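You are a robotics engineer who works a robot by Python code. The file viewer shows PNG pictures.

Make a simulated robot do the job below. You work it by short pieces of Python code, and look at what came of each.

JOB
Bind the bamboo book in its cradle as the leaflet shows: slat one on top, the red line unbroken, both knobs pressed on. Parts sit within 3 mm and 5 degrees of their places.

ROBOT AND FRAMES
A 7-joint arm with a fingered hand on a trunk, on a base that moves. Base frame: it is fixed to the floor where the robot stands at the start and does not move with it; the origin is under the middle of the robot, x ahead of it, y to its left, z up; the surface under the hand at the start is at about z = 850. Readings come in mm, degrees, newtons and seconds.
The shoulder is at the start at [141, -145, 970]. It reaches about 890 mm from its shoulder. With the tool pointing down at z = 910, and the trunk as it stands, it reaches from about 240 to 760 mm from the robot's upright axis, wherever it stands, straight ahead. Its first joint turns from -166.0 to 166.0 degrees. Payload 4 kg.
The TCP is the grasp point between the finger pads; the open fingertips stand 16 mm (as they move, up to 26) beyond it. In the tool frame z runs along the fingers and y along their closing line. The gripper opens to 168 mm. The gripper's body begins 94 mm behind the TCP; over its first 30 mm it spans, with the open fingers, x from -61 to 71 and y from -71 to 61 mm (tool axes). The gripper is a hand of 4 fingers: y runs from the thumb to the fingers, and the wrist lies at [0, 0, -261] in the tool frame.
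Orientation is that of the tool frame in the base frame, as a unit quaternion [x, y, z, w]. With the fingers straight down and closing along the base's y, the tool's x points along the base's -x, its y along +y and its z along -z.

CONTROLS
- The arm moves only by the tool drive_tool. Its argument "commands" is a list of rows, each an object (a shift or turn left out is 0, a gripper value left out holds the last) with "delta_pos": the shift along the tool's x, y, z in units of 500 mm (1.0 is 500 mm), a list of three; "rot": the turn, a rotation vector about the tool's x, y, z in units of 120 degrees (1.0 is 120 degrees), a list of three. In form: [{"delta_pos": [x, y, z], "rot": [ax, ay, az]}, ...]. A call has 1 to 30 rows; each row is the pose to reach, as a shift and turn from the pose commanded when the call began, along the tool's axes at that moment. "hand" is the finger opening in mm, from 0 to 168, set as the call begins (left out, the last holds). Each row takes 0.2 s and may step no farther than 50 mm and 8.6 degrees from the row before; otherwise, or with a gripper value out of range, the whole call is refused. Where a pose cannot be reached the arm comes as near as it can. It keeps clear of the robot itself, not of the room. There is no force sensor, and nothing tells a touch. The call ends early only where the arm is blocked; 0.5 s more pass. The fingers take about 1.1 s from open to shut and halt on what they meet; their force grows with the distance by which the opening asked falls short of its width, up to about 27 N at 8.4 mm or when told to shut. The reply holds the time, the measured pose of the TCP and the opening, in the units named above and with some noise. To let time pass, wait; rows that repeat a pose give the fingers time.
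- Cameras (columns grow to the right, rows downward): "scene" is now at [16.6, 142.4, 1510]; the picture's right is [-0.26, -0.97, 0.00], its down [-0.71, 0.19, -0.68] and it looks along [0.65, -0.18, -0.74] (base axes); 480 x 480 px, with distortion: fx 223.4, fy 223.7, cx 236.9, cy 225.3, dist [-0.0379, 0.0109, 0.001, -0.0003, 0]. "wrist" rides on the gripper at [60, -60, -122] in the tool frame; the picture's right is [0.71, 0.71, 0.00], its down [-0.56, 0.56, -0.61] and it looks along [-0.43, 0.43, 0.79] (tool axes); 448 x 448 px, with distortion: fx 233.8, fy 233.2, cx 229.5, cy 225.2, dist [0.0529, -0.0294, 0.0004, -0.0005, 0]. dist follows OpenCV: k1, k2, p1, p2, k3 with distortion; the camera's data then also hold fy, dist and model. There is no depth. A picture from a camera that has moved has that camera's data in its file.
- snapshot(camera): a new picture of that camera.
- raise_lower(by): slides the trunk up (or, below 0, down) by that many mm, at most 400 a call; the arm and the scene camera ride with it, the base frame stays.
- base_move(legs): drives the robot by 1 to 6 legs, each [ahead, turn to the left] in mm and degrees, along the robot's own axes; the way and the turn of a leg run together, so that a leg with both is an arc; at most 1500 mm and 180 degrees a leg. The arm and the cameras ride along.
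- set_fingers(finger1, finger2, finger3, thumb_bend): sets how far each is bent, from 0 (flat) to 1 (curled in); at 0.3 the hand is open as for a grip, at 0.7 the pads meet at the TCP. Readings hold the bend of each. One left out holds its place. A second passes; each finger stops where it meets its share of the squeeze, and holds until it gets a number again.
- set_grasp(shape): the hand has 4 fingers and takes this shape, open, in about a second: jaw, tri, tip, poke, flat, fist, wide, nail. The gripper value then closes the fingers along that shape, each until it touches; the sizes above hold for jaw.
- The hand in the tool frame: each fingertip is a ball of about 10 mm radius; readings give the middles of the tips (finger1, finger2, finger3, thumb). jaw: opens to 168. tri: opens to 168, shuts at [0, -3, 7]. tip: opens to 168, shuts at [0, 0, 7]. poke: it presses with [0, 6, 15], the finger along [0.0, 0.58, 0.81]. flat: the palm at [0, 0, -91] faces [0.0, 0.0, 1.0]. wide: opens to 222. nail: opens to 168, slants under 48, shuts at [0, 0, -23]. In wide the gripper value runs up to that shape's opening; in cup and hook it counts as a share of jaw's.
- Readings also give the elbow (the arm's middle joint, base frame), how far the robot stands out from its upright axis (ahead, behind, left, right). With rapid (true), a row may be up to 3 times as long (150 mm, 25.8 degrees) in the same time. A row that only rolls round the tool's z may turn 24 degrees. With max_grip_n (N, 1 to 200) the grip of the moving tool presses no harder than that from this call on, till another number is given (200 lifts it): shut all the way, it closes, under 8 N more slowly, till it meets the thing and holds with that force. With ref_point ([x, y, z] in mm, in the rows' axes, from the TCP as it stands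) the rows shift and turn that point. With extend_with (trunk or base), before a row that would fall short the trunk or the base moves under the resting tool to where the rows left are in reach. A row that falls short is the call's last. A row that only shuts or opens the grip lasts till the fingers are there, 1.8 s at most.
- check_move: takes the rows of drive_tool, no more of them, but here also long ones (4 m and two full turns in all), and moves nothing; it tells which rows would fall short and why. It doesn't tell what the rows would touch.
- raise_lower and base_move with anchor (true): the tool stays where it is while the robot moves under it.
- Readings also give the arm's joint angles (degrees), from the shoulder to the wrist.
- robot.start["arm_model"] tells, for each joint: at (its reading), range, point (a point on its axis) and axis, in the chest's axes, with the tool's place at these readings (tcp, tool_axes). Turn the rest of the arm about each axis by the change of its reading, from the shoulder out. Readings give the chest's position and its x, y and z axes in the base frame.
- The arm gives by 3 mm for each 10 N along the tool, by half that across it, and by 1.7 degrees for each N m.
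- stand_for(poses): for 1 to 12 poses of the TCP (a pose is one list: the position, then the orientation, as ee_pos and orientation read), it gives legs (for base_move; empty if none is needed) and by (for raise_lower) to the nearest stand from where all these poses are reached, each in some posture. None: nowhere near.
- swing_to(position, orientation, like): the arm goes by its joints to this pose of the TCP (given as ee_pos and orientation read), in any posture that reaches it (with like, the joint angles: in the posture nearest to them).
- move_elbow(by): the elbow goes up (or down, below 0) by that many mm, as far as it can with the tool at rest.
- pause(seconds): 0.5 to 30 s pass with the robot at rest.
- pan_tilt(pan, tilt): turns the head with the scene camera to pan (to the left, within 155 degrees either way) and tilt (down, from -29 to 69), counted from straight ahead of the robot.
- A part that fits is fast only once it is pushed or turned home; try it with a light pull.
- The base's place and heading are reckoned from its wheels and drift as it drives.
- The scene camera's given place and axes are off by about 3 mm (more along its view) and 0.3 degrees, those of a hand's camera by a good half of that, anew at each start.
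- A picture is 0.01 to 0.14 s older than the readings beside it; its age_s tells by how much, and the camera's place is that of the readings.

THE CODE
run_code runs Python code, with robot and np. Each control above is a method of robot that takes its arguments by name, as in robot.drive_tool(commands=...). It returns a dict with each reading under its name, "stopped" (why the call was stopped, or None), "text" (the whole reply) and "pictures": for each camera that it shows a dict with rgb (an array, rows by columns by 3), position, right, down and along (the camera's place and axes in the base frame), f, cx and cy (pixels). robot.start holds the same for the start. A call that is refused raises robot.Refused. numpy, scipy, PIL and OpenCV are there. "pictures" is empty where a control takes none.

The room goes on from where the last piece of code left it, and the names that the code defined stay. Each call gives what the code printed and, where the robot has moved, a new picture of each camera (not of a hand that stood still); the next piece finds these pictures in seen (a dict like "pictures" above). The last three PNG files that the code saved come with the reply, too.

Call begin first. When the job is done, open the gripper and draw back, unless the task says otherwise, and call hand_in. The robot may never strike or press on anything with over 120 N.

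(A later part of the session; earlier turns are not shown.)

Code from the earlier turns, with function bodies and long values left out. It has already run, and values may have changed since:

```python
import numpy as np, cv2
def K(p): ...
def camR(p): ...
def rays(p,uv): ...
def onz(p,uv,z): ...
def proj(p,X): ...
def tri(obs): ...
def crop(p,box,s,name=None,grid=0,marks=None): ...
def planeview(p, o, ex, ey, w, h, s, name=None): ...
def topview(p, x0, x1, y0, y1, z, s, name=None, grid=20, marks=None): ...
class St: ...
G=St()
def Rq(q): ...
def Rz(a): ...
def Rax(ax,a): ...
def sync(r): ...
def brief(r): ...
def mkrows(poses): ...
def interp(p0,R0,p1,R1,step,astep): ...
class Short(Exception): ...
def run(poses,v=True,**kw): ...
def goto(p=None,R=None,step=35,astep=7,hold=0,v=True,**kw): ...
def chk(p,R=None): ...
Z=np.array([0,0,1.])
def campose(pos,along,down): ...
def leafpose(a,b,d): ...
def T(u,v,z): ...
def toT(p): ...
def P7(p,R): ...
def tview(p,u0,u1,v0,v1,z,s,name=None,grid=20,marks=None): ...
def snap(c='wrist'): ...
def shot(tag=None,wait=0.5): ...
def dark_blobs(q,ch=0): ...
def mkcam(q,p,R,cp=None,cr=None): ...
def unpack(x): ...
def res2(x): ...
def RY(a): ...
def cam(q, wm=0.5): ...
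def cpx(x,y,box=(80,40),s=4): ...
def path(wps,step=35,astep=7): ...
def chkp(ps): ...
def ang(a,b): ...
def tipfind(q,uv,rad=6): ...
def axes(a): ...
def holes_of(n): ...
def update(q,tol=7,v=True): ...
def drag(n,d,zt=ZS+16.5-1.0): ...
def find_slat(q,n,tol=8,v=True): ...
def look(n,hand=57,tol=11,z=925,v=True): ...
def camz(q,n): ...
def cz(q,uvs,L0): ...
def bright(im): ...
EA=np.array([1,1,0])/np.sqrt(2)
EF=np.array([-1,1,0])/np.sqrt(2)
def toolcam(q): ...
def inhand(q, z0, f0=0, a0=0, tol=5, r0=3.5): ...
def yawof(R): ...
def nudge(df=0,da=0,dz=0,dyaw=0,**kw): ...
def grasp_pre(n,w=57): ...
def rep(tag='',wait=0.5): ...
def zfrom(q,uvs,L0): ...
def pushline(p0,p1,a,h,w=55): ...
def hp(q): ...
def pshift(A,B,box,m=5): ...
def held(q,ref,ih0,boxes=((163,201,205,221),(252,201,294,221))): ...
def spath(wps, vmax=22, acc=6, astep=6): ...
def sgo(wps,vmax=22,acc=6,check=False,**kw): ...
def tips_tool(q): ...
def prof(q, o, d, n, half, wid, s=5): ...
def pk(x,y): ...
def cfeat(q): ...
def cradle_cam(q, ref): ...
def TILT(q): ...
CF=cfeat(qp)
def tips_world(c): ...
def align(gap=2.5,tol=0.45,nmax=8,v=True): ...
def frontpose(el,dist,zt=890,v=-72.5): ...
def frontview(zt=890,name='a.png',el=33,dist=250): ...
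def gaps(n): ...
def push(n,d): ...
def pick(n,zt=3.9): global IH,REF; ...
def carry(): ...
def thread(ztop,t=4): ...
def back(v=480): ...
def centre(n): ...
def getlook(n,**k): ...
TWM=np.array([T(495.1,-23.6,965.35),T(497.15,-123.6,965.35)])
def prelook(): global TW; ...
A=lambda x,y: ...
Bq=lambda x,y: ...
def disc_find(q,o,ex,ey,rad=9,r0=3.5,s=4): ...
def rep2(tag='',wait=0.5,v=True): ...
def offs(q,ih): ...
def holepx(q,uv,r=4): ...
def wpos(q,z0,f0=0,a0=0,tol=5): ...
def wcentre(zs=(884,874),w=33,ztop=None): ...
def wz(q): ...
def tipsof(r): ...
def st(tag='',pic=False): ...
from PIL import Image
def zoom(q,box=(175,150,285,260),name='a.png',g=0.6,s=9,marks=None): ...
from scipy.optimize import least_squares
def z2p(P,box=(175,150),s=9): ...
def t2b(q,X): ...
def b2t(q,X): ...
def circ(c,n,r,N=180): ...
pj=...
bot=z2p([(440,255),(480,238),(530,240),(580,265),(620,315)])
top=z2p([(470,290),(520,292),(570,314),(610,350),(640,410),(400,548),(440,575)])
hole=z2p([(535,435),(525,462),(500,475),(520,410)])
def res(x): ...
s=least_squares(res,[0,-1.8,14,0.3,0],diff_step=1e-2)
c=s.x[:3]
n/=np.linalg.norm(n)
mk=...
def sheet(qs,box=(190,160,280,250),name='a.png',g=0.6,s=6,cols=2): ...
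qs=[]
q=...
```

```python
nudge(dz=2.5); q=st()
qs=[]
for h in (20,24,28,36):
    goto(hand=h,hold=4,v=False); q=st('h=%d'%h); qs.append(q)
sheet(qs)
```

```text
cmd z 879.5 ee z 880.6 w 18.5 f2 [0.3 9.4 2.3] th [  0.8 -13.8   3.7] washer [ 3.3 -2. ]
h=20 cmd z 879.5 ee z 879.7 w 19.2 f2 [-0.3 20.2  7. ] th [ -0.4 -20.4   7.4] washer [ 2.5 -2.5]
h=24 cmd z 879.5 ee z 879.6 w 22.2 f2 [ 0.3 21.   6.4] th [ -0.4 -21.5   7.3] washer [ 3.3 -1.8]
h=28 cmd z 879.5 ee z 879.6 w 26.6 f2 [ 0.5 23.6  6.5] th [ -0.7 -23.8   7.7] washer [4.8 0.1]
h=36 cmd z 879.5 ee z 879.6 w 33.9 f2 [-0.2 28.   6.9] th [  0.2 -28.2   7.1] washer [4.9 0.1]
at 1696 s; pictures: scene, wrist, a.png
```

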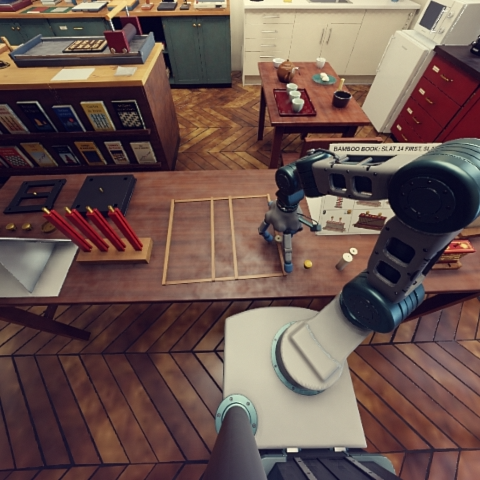

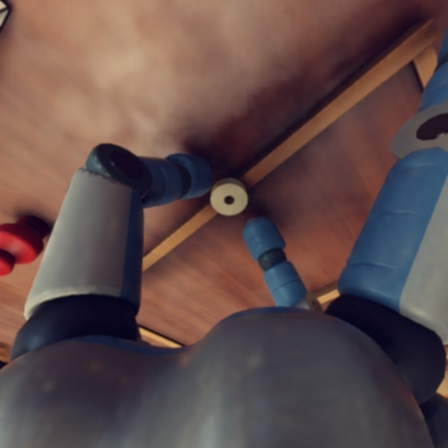

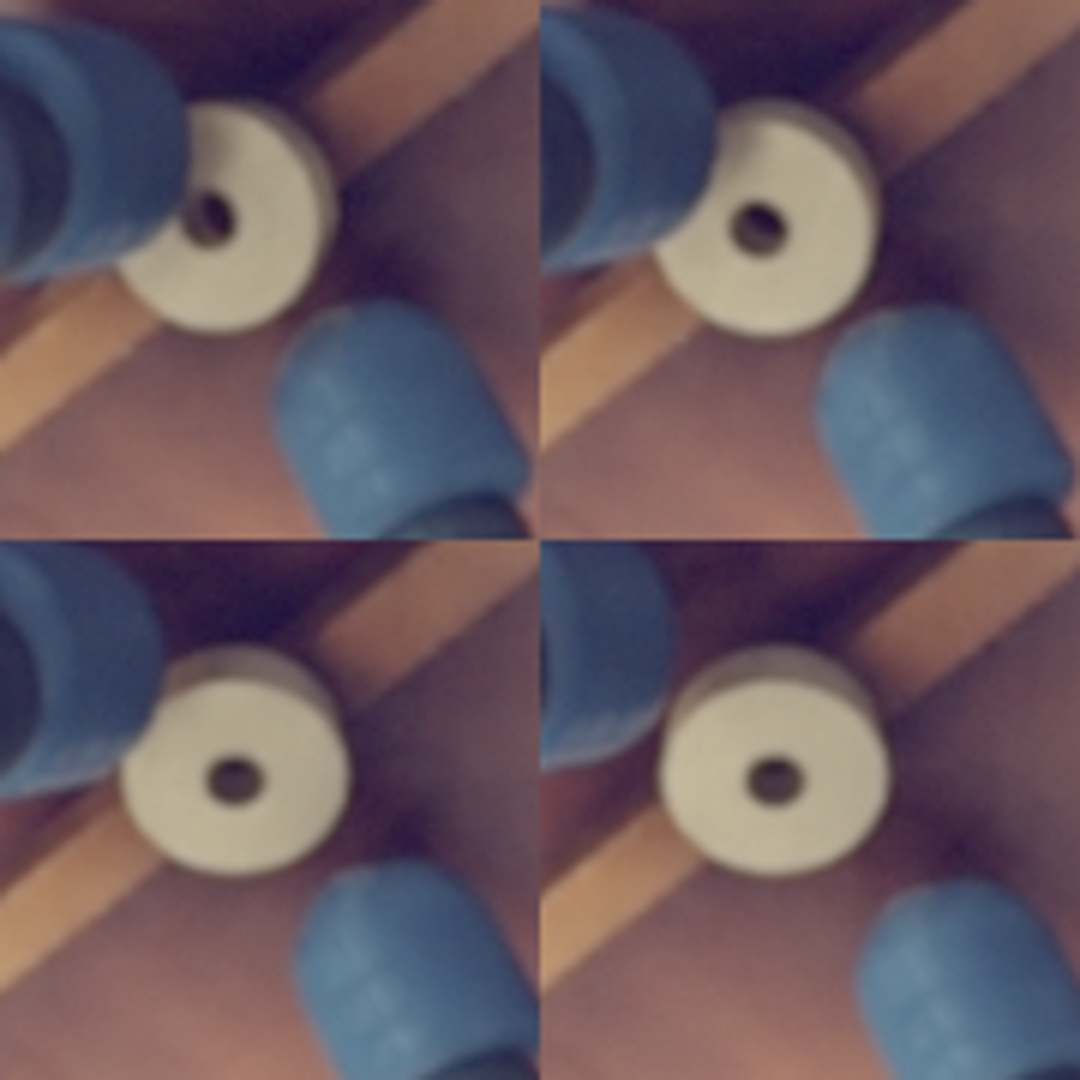

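```python
def wworld(q,ztop,tol=8):
    zt=q['ee'][2]-ztop
    (f,a),sc,rr,e=wpos(q,zt,tol=tol)
    X=q['ee']+q['Rm']@(EF*f+EA*a+np.array([0,0,zt]))
    return toT(X),(round(f,1),round(a,1),round(float(sc),2))
Wp,info=wworld(q,868.3); print(Wp,info,wz(q))
nudge(dz=25)
robot.set_grasp(shape='jaw'); goto(hand=40,hold=4,v=False)
goto(T(Wp[0],Wp[1],900),RY(6),v=False)
goto(T(Wp[0],Wp[1],888),v=False,hold=1)
q=shot(); print(wworld(q,868.3), q['ee'][2], q['tips'])
zoom(q,(160,130,300,270),s=7)
```

```text
[578.94 377.53 868.3 ] (np.float64(-2.1), np.float64(0.1), 1.49) (np.float64(14.53467428627371), np.float64(0.10861453179424235), np.float32(1.4846056))
(array([579.5 , 376.11, 868.3 ]), (np.float64(0.3), np.float64(0.0), 1.55)) 888.5 [[ 30.1  -0.2   8. ]
 [  0.5  29.4   7.1]
 [-28.8   0.    6.1]
 [ -0.5 -29.1   6. ]]
at 1704 s; pictures: scene, wrist, a.png
```

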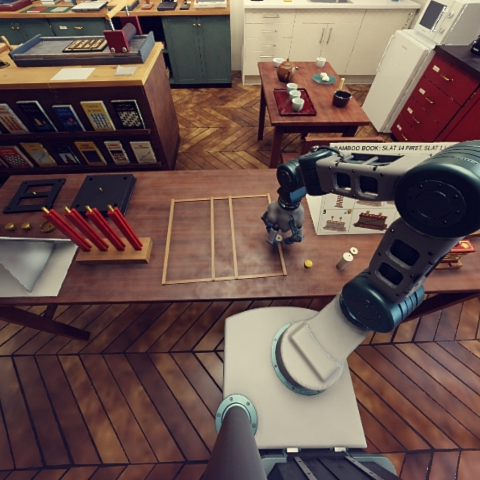

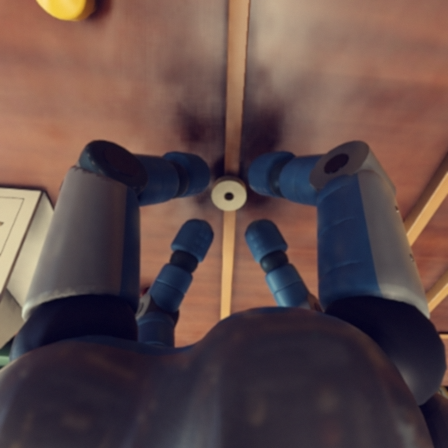

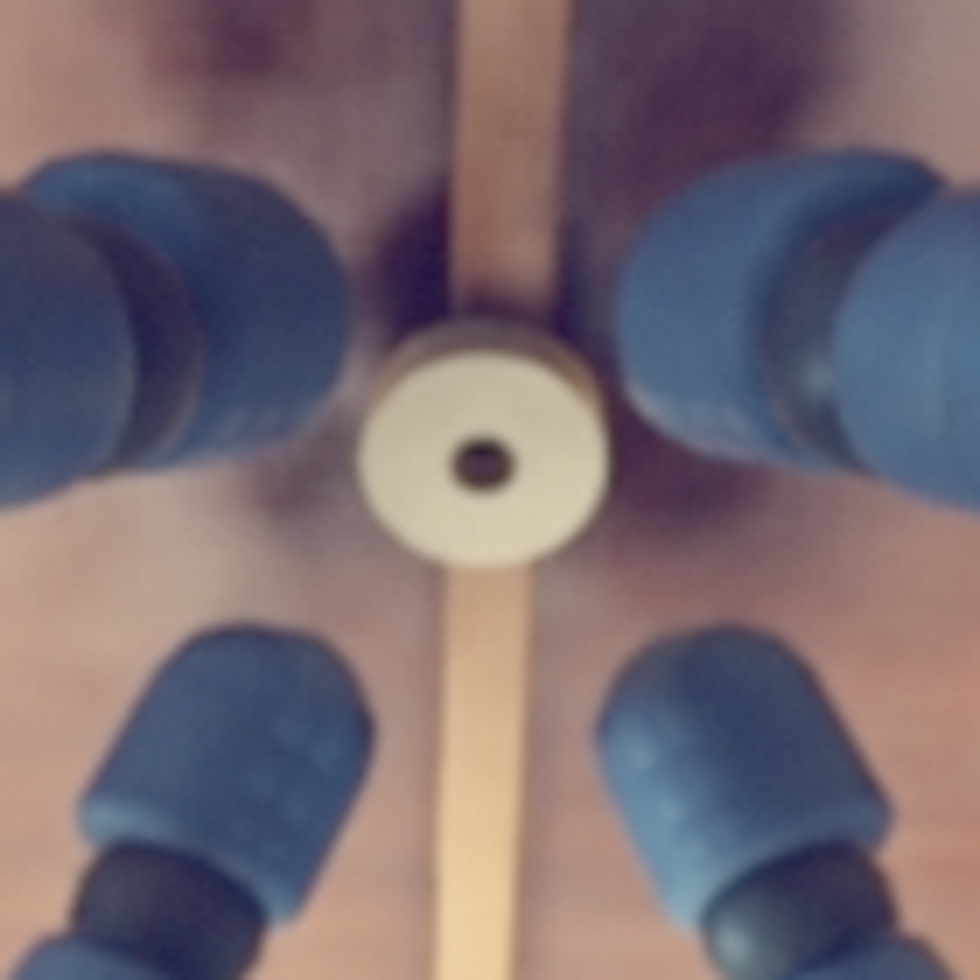

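```python
nudge(df=0.3,da=0.5,dz=-15,hold=1); q=shot(); print(wworld(q,868.3), q['ee'][2]); qs=[q]
for h in (28,22,0):
    goto(hand=h,hold=6,v=False,max_grip_n=5); q=shot(); qs.append(q); print(h,wworld(q,868.3), q['ee'][2],q['w'],q['tips'].tolist())
sheet(qs,(184,160,274,250))
```

```text
(array([579.77, 376.9 , 868.3 ]), (np.float64(-0.3), np.float64(-0.4), 1.48)) 873.3
28 (array([580.39, 376.27, 868.3 ]), (np.float64(0.3), np.float64(-1.1), 1.48)) 873.3 28.0 [[24.0, -0.2, 6.5], [0.2, 22.8, 6.9], [-23.3, 0.1, 6.7], [0.5, -22.9, 6.7]]
22 (array([581.01, 377.25, 868.3 ]), (np.float64(1.0), np.float64(-0.2), 1.25)) 873.3 26.3 [[18.4, 0.2, 5.1], [0.5, 19.1, 4.7], [-18.5, 0.5, 4.9], [0.3, -19.7, 4.9]]
0 (array([581.02, 377.25, 868.3 ]), (np.float64(1.0), np.float64(-0.2), 1.24)) 873.3 26.3 [[18.4, 0.2, 5.1], [0.5, 19.1, 4.7], [-18.5, 0.5, 4.9], [0.3, -19.7, 4.9]]
at 1713 s; pictures: scene, wrist, a.png
```

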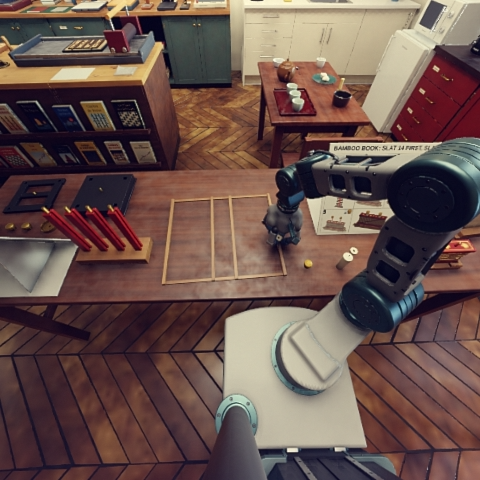

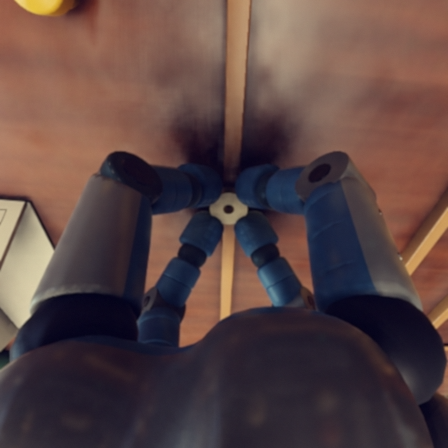

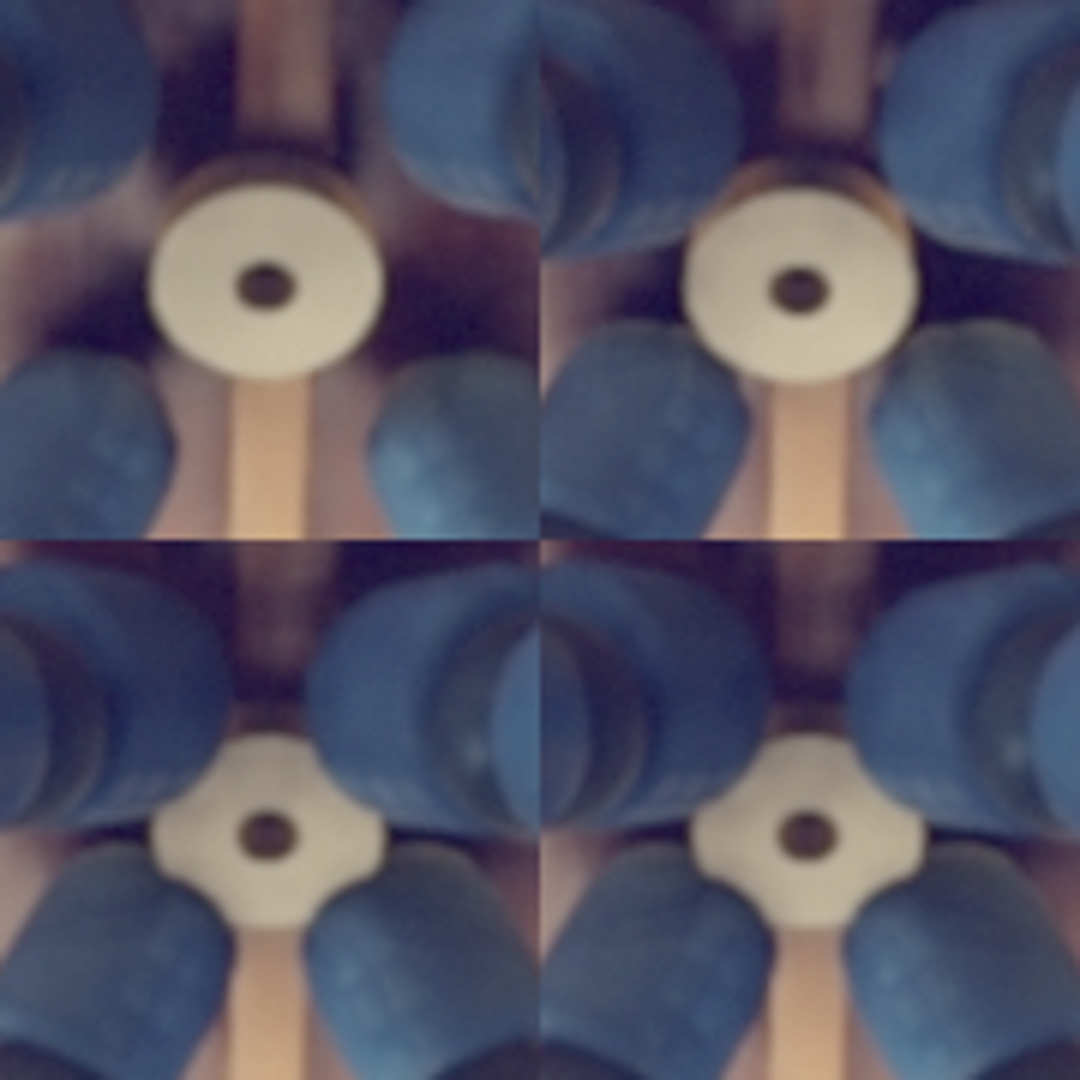

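```python
qs=[]
for dz in (3,4,6,15):
    nudge(dz=dz); q=shot(); qs.append(q); print(q['ee'][2],wpos(q,5)[0],q['w'],q['tips'].tolist())
sheet(qs,(184,160,274,250))
```

```text
876.6 [ 1.01 -0.21] 26.3 [[18.4, 0.2, 5.1], [0.5, 19.1, 4.7], [-18.5, 0.5, 4.9], [0.3, -19.7, 4.9]]
880.5 [ 1.09 -0.21] 26.3 [[18.4, 0.2, 5.1], [0.5, 19.1, 4.7], [-18.5, 0.5, 4.9], [0.3, -19.7, 4.9]]
887.3 [ 1.26 -0.21] 26.3 [[18.4, 0.2, 5.1], [0.5, 19.1, 4.7], [-18.5, 0.5, 4.9], [0.3, -19.7, 4.9]]
901.2 [ 1.55 -0.22] 26.3 [[18.4, 0.2, 5.1], [0.5, 19.1, 4.7], [-18.5, 0.5, 4.9], [0.3, -19.7, 4.9]]
at 1717 s; pictures: scene, wrist, a.png
```

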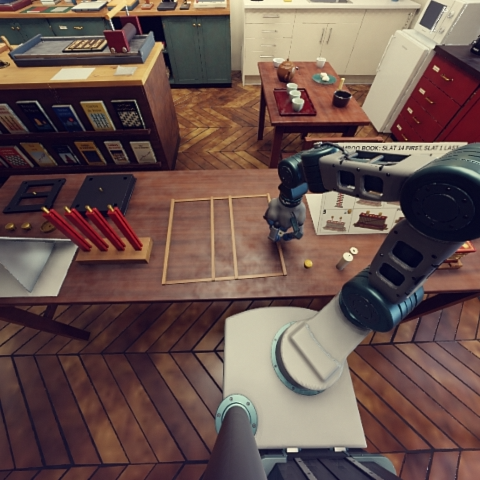

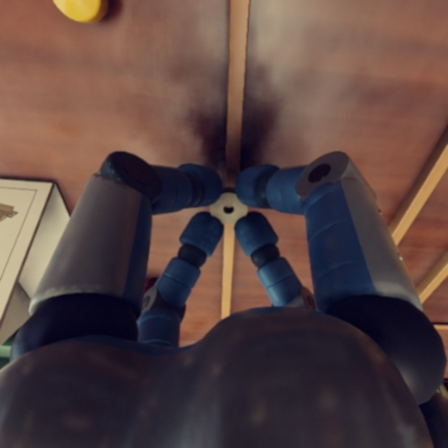

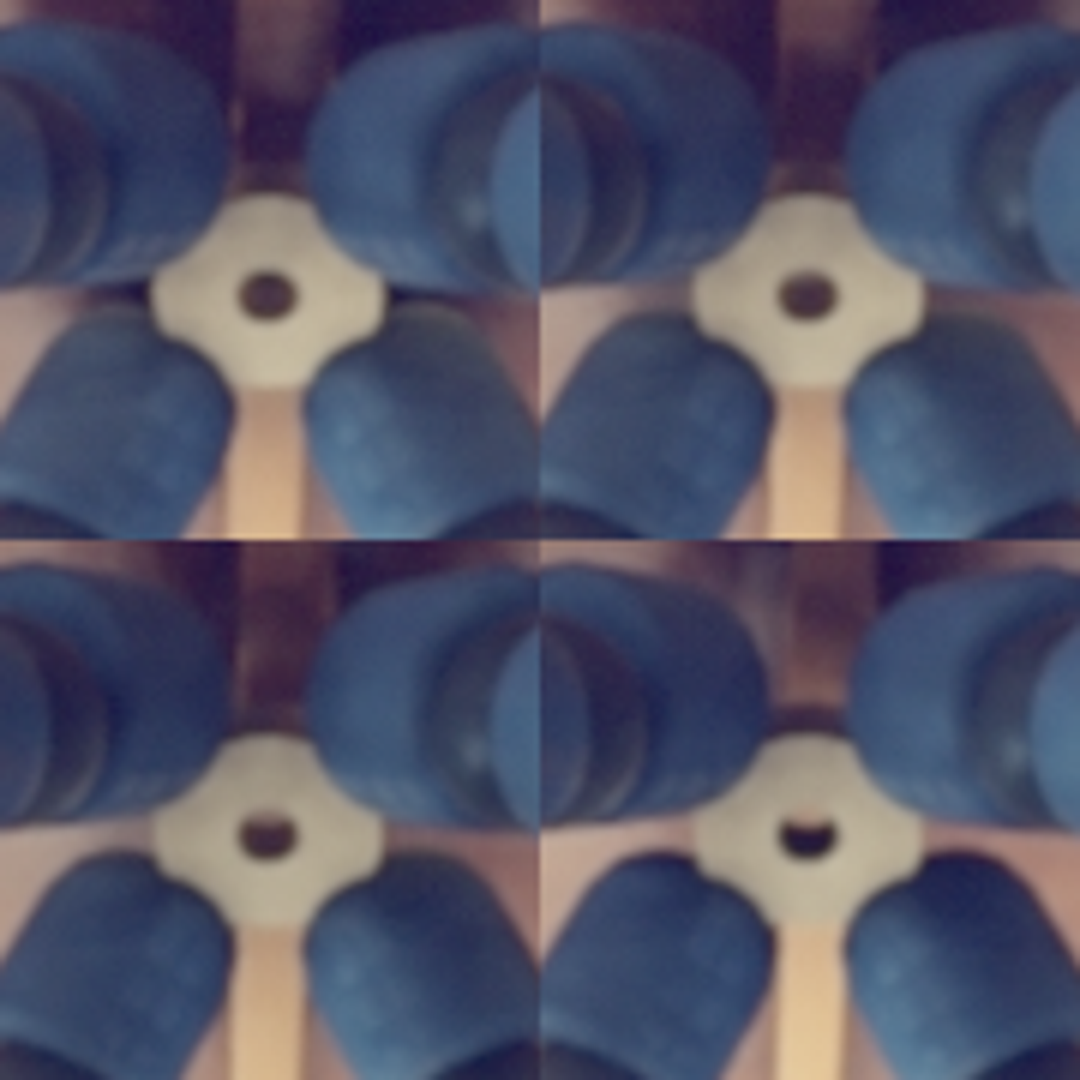

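```python
r=robot.pause(seconds=3); q=shot(); print(wpos(q,5)[0])
wps=[(T(590,390,1000),RY(1)),(T(605,400,1100),RY(1)),(T(580,220,1100),RY(1)),(T(560,0,1050),RY(1)),(T(500,-100,1020),RY(1))]
r=sgo(wps,vmax=18,acc=4)
q=shot(); print(wpos(q,5)[0],q['J'],toT(q['ee']),r['stopped'], r.get('chest position', None) if isinstance(r,dict) else None)
print([k for k in r.keys()])
zoom(q,(130,60,330,260),s=5,g=0.8)
```

```text
[ 1.54 -0.23]
[ 1.25 -0.22] [91.4, -44.7, 16.9, 82.8, 0.1, 80.3, -93.4] [ 499.09  -99.62 1019.5 ] None [261.4, 302.1, 1052.3]
['stopped', 'text', 't', 'ee_pos', 'orientation', 'width', 'shape', 'bend', 'fingertips', 'joint angles', 'elbow', "joints allow a turn about the tool's z of", 'trunk travel left (down, up)', 'robot x, y, heading', 'stands out', 'chest position', 'chest axes', 'head pan, tilt', 'pictures']
at 1731 s; pictures: scene, wrist, a.png
```

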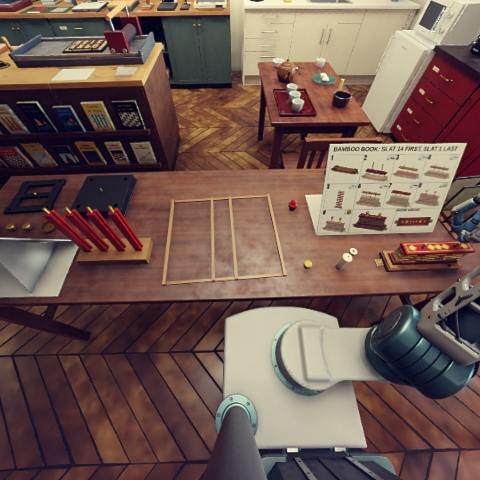

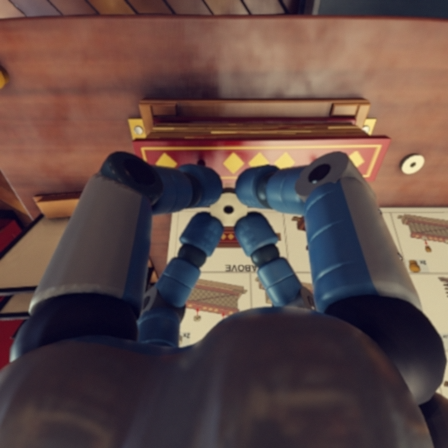

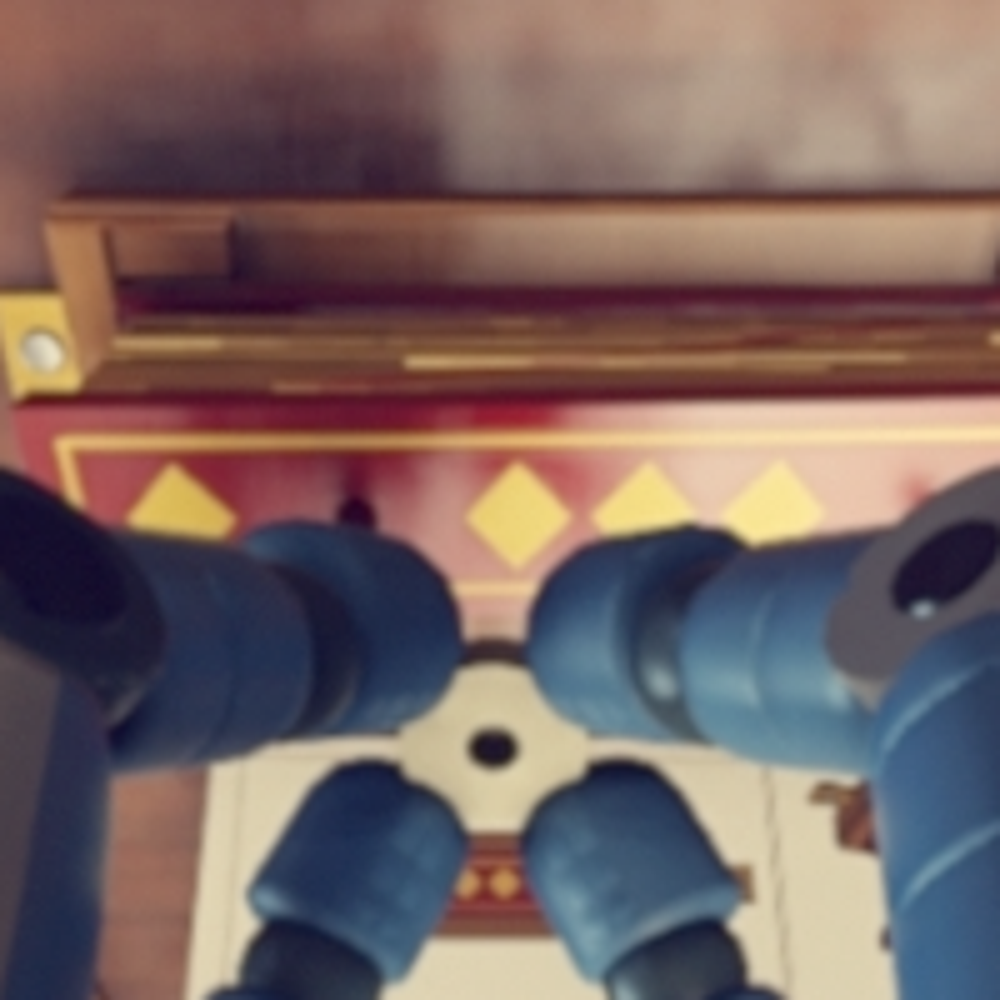

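```python
print([toT(x) for x in TWM])
r=goto(T(497,-123.6,1003),RY(1),v=False,hold=1)
q=shot()
try:
    c=cradle_cam(q,CF); print(c['fres'],toT(c['p']),toT(q['ee']))
    m=[(*np.ravel(proj(c,TWM[1])),'lime'),(*np.ravel(proj(q,TWM[1])),'cyan'),(*np.ravel(proj(c,TWM[1]-Z*17.7)),'lime')]
except Exception as e:
    print('ERR',e); m=[(*np.ravel(proj(q,TWM[1])),'cyan')]
print(m)
zoom(q,(190,150,270,230),s=12,g=0.7,marks=m)
```

```text
[array([495.1 , -23.6 , 965.35]), array([ 497.15, -123.6 ,  965.35])]
0.26419653446356506 [ 495.36 -122.69 1002.87] [ 496.69 -122.73 1003.1 ]
[(np.float64(227.33901828847024), np.float64(185.97393860847666), 'lime'), (np.float64(228.35996103084648), np.float64(187.35784882729723), 'cyan'), (np.float64(227.45511484293974), np.float64(175.56829086616042), 'lime')]
at 1732 s; pictures: scene, wrist, a.png
```

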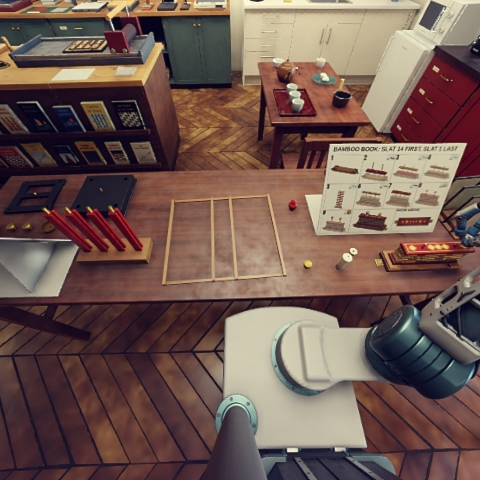

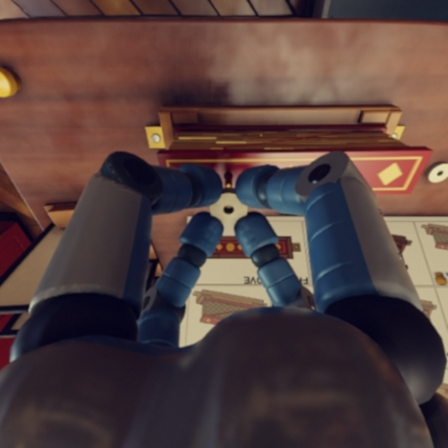

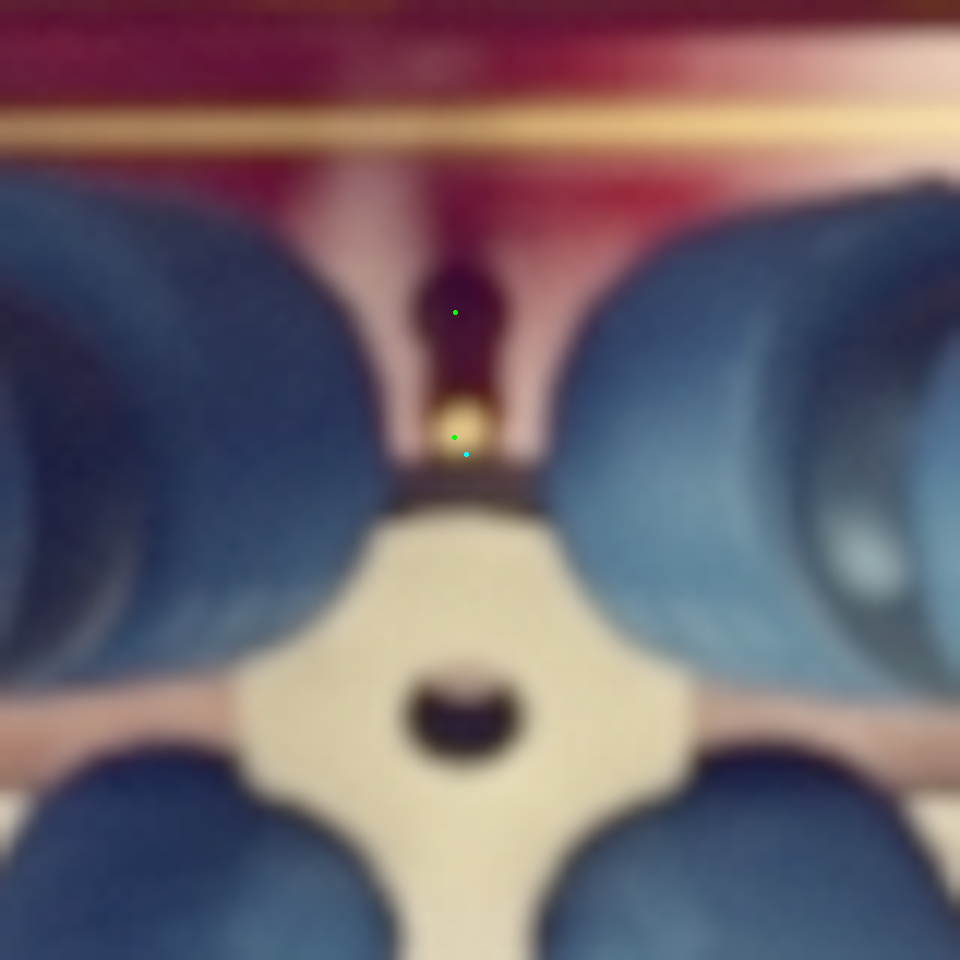

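```python
tipw=onz(c,(228.1,185.2),965.35); print(toT(tipw))
TIP=[TWM[0].copy(), 0.5*(tipw+TWM[1])]
def rel(q,i):
    c=cradle_cam(q,CF)
    d=(TIP[i]-c['p'])@c['R']
    return np.array([d@EF,d@EA,d[2]]),c
def servo(i,fa,zt,n=5,tol=0.45):
    for k in range(n):
        q=shot(); d,c=rel(q,i)
        e=np.array([d[0]-fa[0],d[1]-fa[1]]); ez=zt-d[2]
        print('tip in tool f,a,z',np.round(d,2),'fres %.2f'%c['fres'],'ee z %.1f'%q['ee'][2])
        if np.abs(e).max()<tol and abs(ez)<1.0: break
        nudge(df=e[0],da=e[1],dz=ez,hold=1)
    return q,c,d
q,c,d=servo(1,(0.8,-0.2),15.5)
print(wpos(q,5)[0])
zoom(q,(190,160,270,240),s=12,g=0.7,marks=[(*np.ravel(proj(c,TIP[1])),'lime'),(*np.ravel(proj(c,TIP[1]-Z*17.7)),'lime')])
```

```text
[ 496.48 -123.03  965.35]
tip in tool f,a,z [ 1.36 -0.65 37.31] fres 0.25 ee z 1003.1
tip in tool f,a,z [ 1.03 -0.6  15.91] fres 0.44 ee z 981.6
[ 1.6  -0.24]
at 1734 s; pictures: scene, wrist, a.png
```

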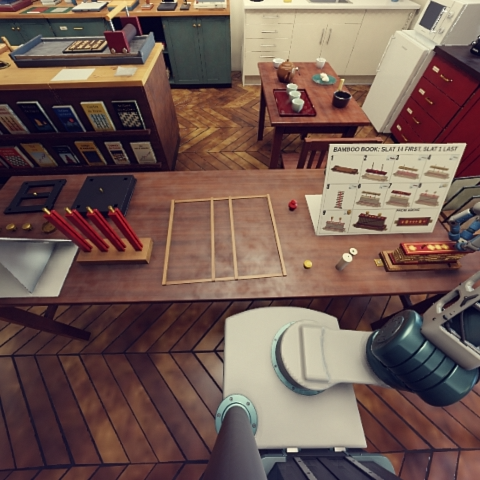

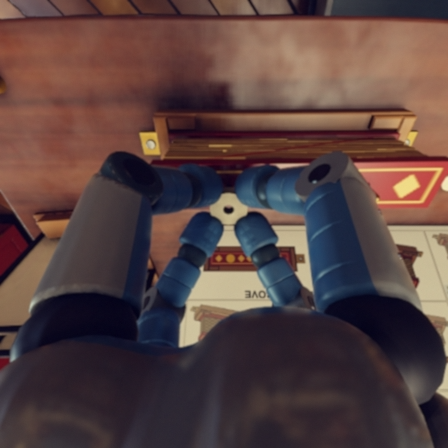

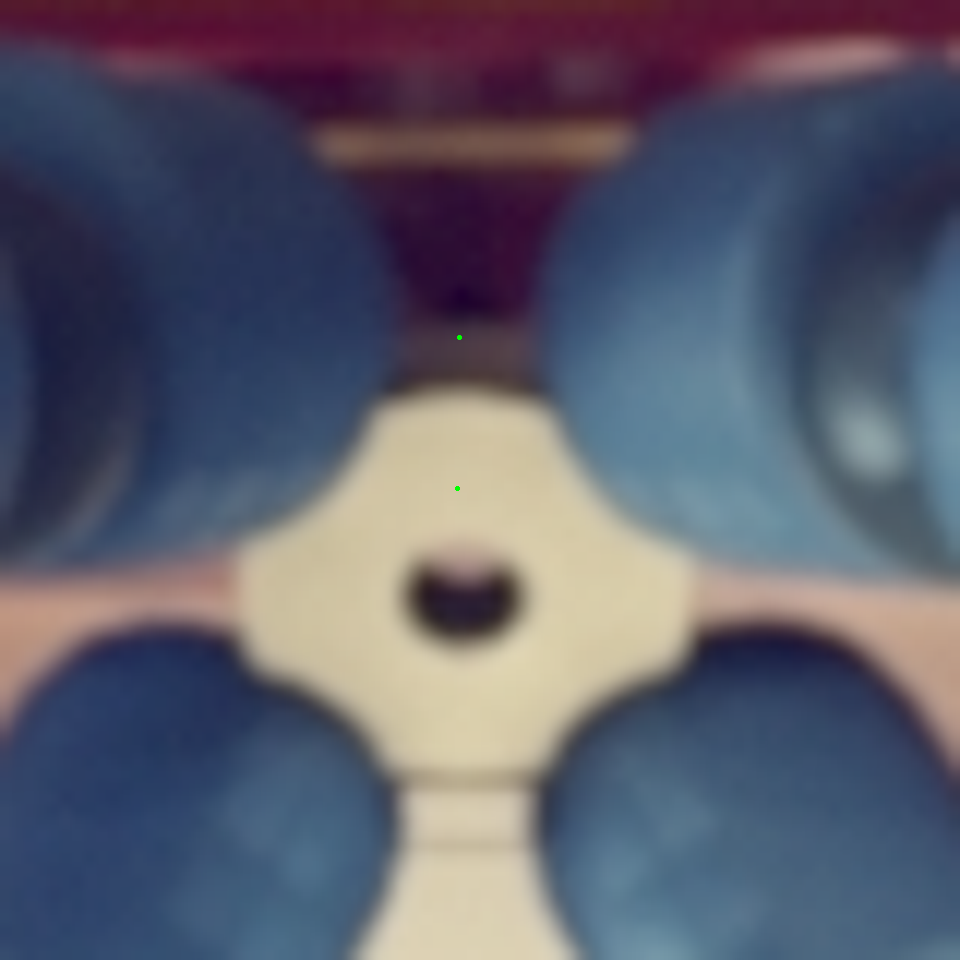

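```python
qs=[]
for k in range(4):
    nudge(dz=-3.2,da=-0.3 if k==0 else 0); q=shot(); qs.append(q)
    try:
        d,c=rel(q,1); print(np.round(d,2),'fres %.2f'%c['fres'],end=' ')
    except Exception as e: print(e)
    print('cmd %.1f ee %.1f'%(G.p[2],q['ee'][2]),wpos(q,5)[0],q['w'])
    if q['ee'][2]-G.p[2]>2.2: break
sheet(qs,(198,178,258,238),s=9)
```

```text
[ 0.82  0.19 12.42] fres 0.49 cmd 978.0 ee 978.0 [ 1.66 -0.23] 26.2
[-0.05  0.54  9.68] fres 0.50 cmd 974.8 ee 976.3 [ 1.33 -0.06] 26.1
[0.14 0.98 7.64] fres 0.61 cmd 971.6 ee 972.3 [ 1.45 -0.06] 25.7
[-0.26 -0.06  2.38] fres 0.61 cmd 968.4 ee 969.6 [ 1.27 -0.76] 26.0
at 1738 s; pictures: scene, wrist, a.png
```

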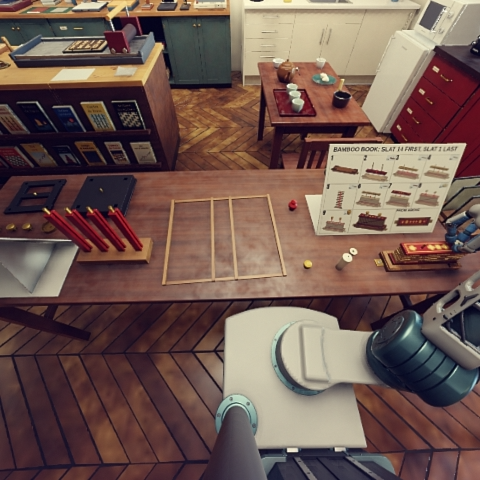

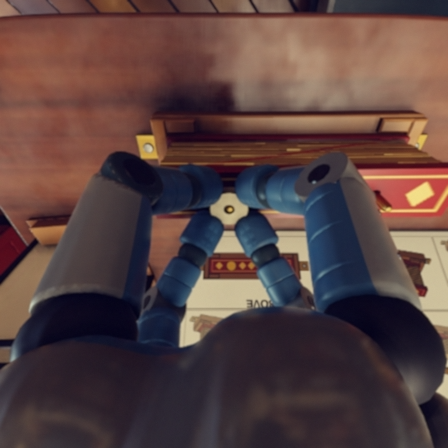

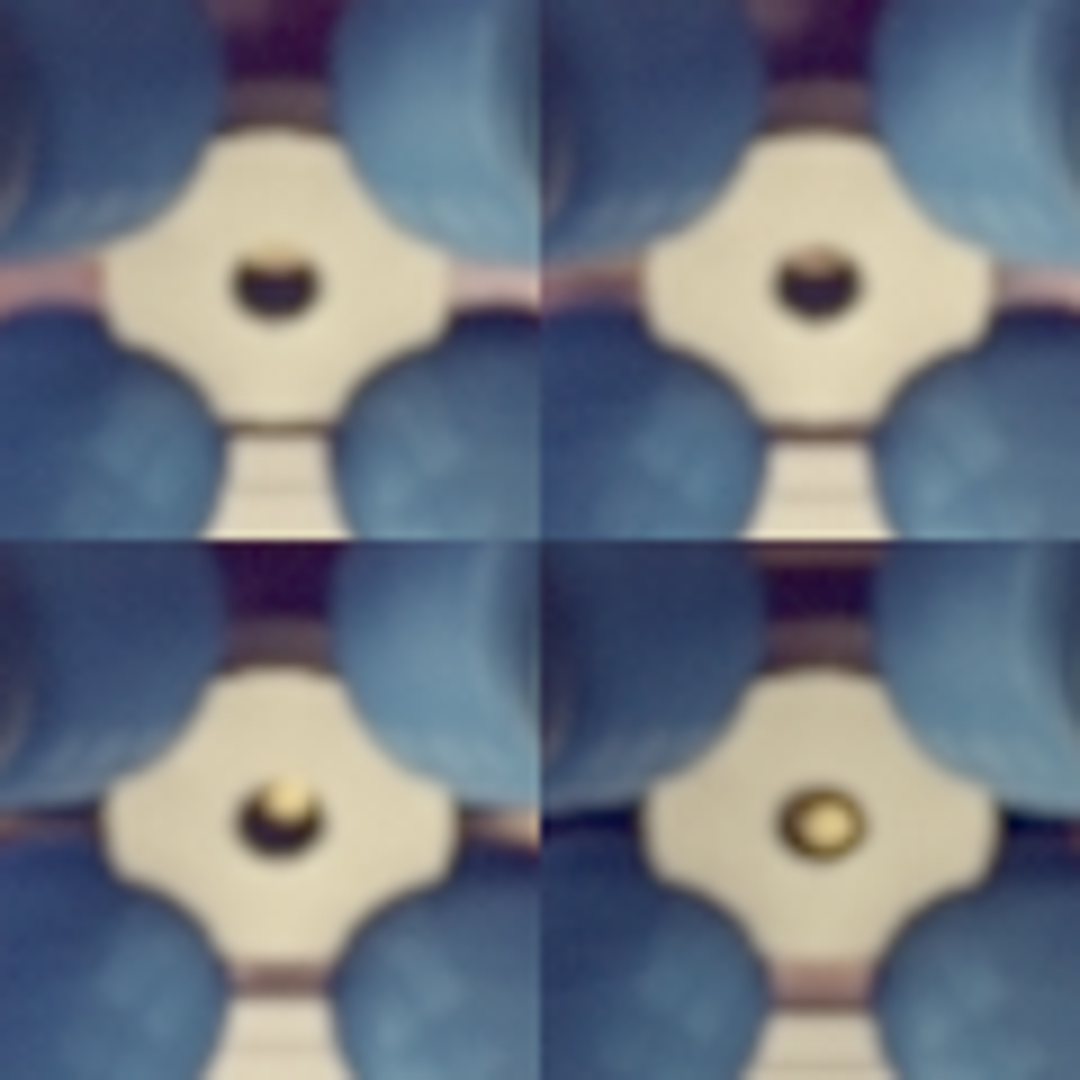

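```python
nudge(dz=-3.5,da=0.3); q=shot(); qs=[q]; print('cmd %.1f ee %.1f'%(G.p[2],q['ee'][2]),q['w'])
goto(hand=40,hold=6,v=False); q=shot(); qs.append(q); print(q['ee'][2],q['w'])
nudge(dz=15); q=shot(); qs.append(q)
nudge(dz=25,hand=70,hold=2); q=shot(); qs.append(q)
sheet(qs,(184,150,274,240),s=6,g=0.8)
```

```text
cmd 964.9 ee 964.5 25.6
964.5 40.9
at 1745 s; pictures: scene, wrist, a.png
```

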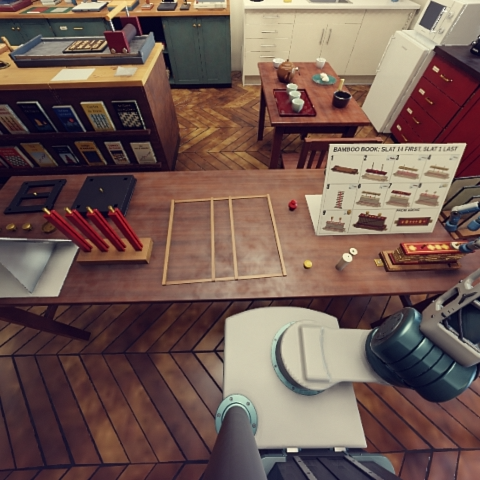

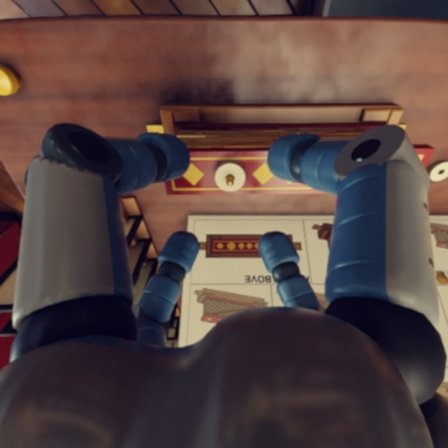

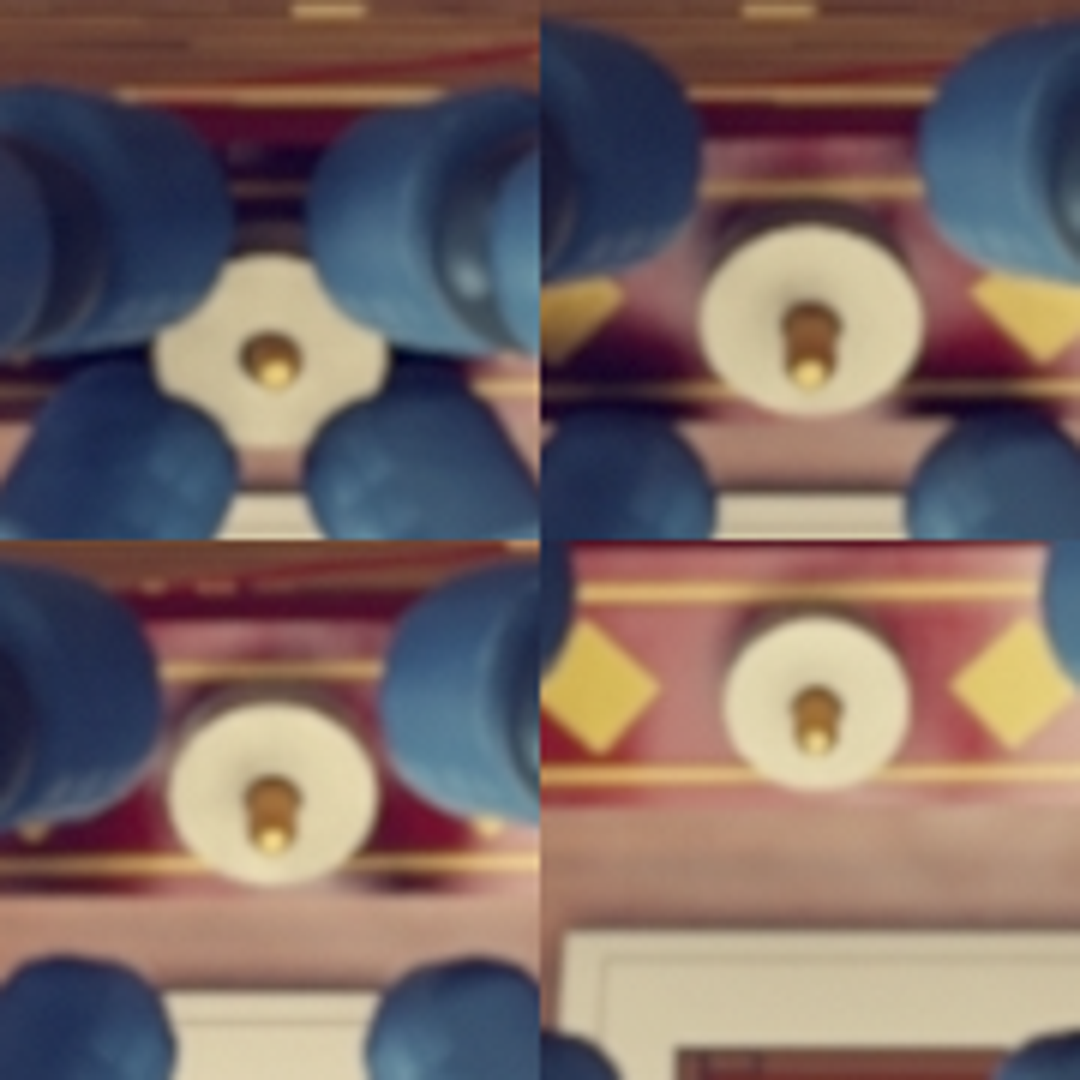

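```python
wps=[(T(505,-110,1040),RY(1)),(T(545,20,1050),RY(-10)),(T(534,131,1020),RY(-32))]
r=sgo(wps,vmax=20,acc=5,hand=38)
print(r['stopped'],r['joint angles'],r['chest position'])
r=robot.set_grasp(shape='tip'); goto(hand=38,hold=4,v=False)
r=goto(T(534,131,985),hold=1)
q=shot(); print(wworld(q,857,tol=10))
def onplane(q,uv,x0):
    a=b2t(q,onz(q,uv,q['ee'][2]-50))[0]; b=b2t(q,onz(q,uv,q['ee'][2]+50))[0]
    t=(x0-a[0])/(b[0]-a[0]); return np.round(a+t*(b-a),1)
for uv in ((115,165),(88,155),(100,143),(30,310)): print(uv,onplane(q,uv,12))
zoom(q,(0,0,448,448),s=2,g=0.8)
```

```text
None [81.1, -69.1, -8.5, 113.1, 0.6, 75.3, -26.2] [261.5, 302.3, 1052.1]
t 1753.2 ee [549.3, -10.9, 984.7] err [-0.41  0.77 -0.3 ] rerr [-0.08 -0.08  0.06] w 37.1 J [81.5, -69.3, -6.7, 118.4, 0.3, 68.3, -26.0] stopped None
(array([533.47, 131.1 , 857.  ]), (np.float64(-0.1), np.float64(-0.4), 1.22))
(115, 165) [ 12.  -63.2 -49.5]
(88, 155) [ 12.  -70.  -53.5]
(100, 143) [ 12.  -70.6 -44.3]
(30, 310) [ 12.  -57.6 -98.7]
at 1754 s; pictures: scene, wrist, a.png
```

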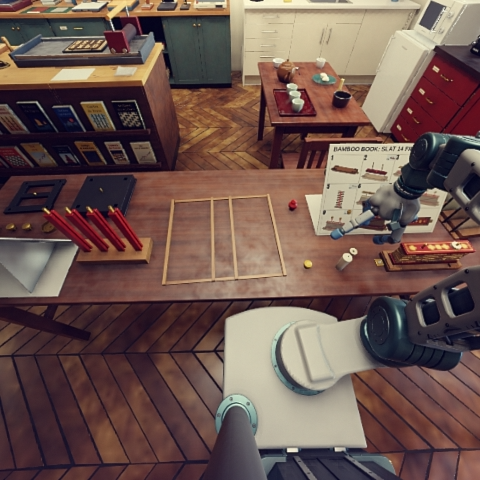

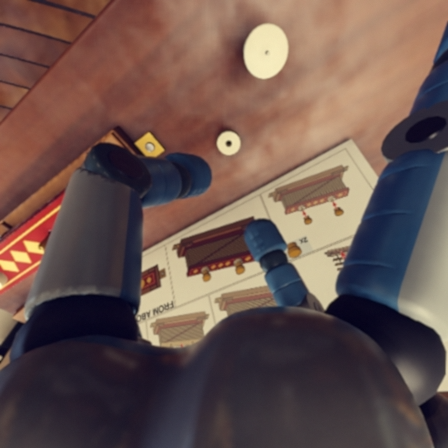

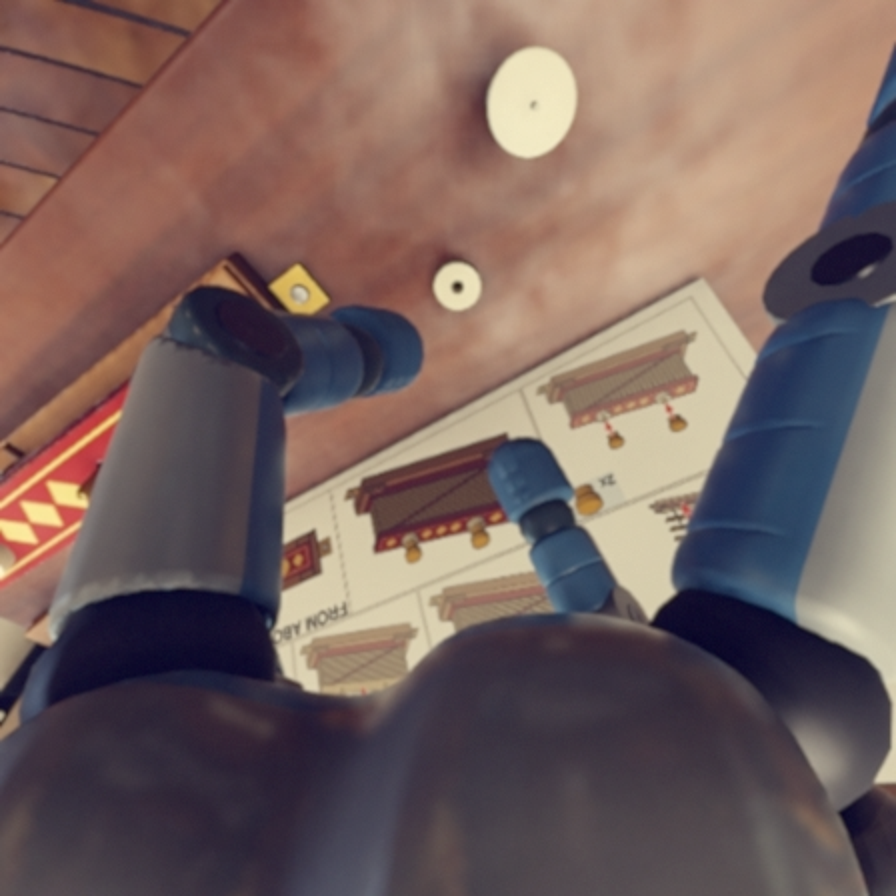

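```python
goto(T(533.5,131.1,920),step=20,v=False)
q0=shot(); print(wworld(q0,857))
goto(T(533.5,131.1,880),step=15,v=False,hold=1)
q=shot(); print(wworld(q,857),q['ee'][2],q['tips'].tolist())
zoom(q,(0,0,448,448),s=2,g=0.7)
```

```text
(array([534.21, 129.59, 857.  ]), (np.float64(1.0), np.float64(0.1), 1.17))
(array([533.76, 130.55, 857.  ]), (np.float64(0.0), np.float64(0.4), 1.09)) 879.4 [[124.1, 0.1, -11.7], [-0.5, 29.0, 7.2], [-123.4, 0.7, -13.2], [0.1, -27.5, 7.3]]
at 1757 s; pictures: scene, wrist, a.png
```

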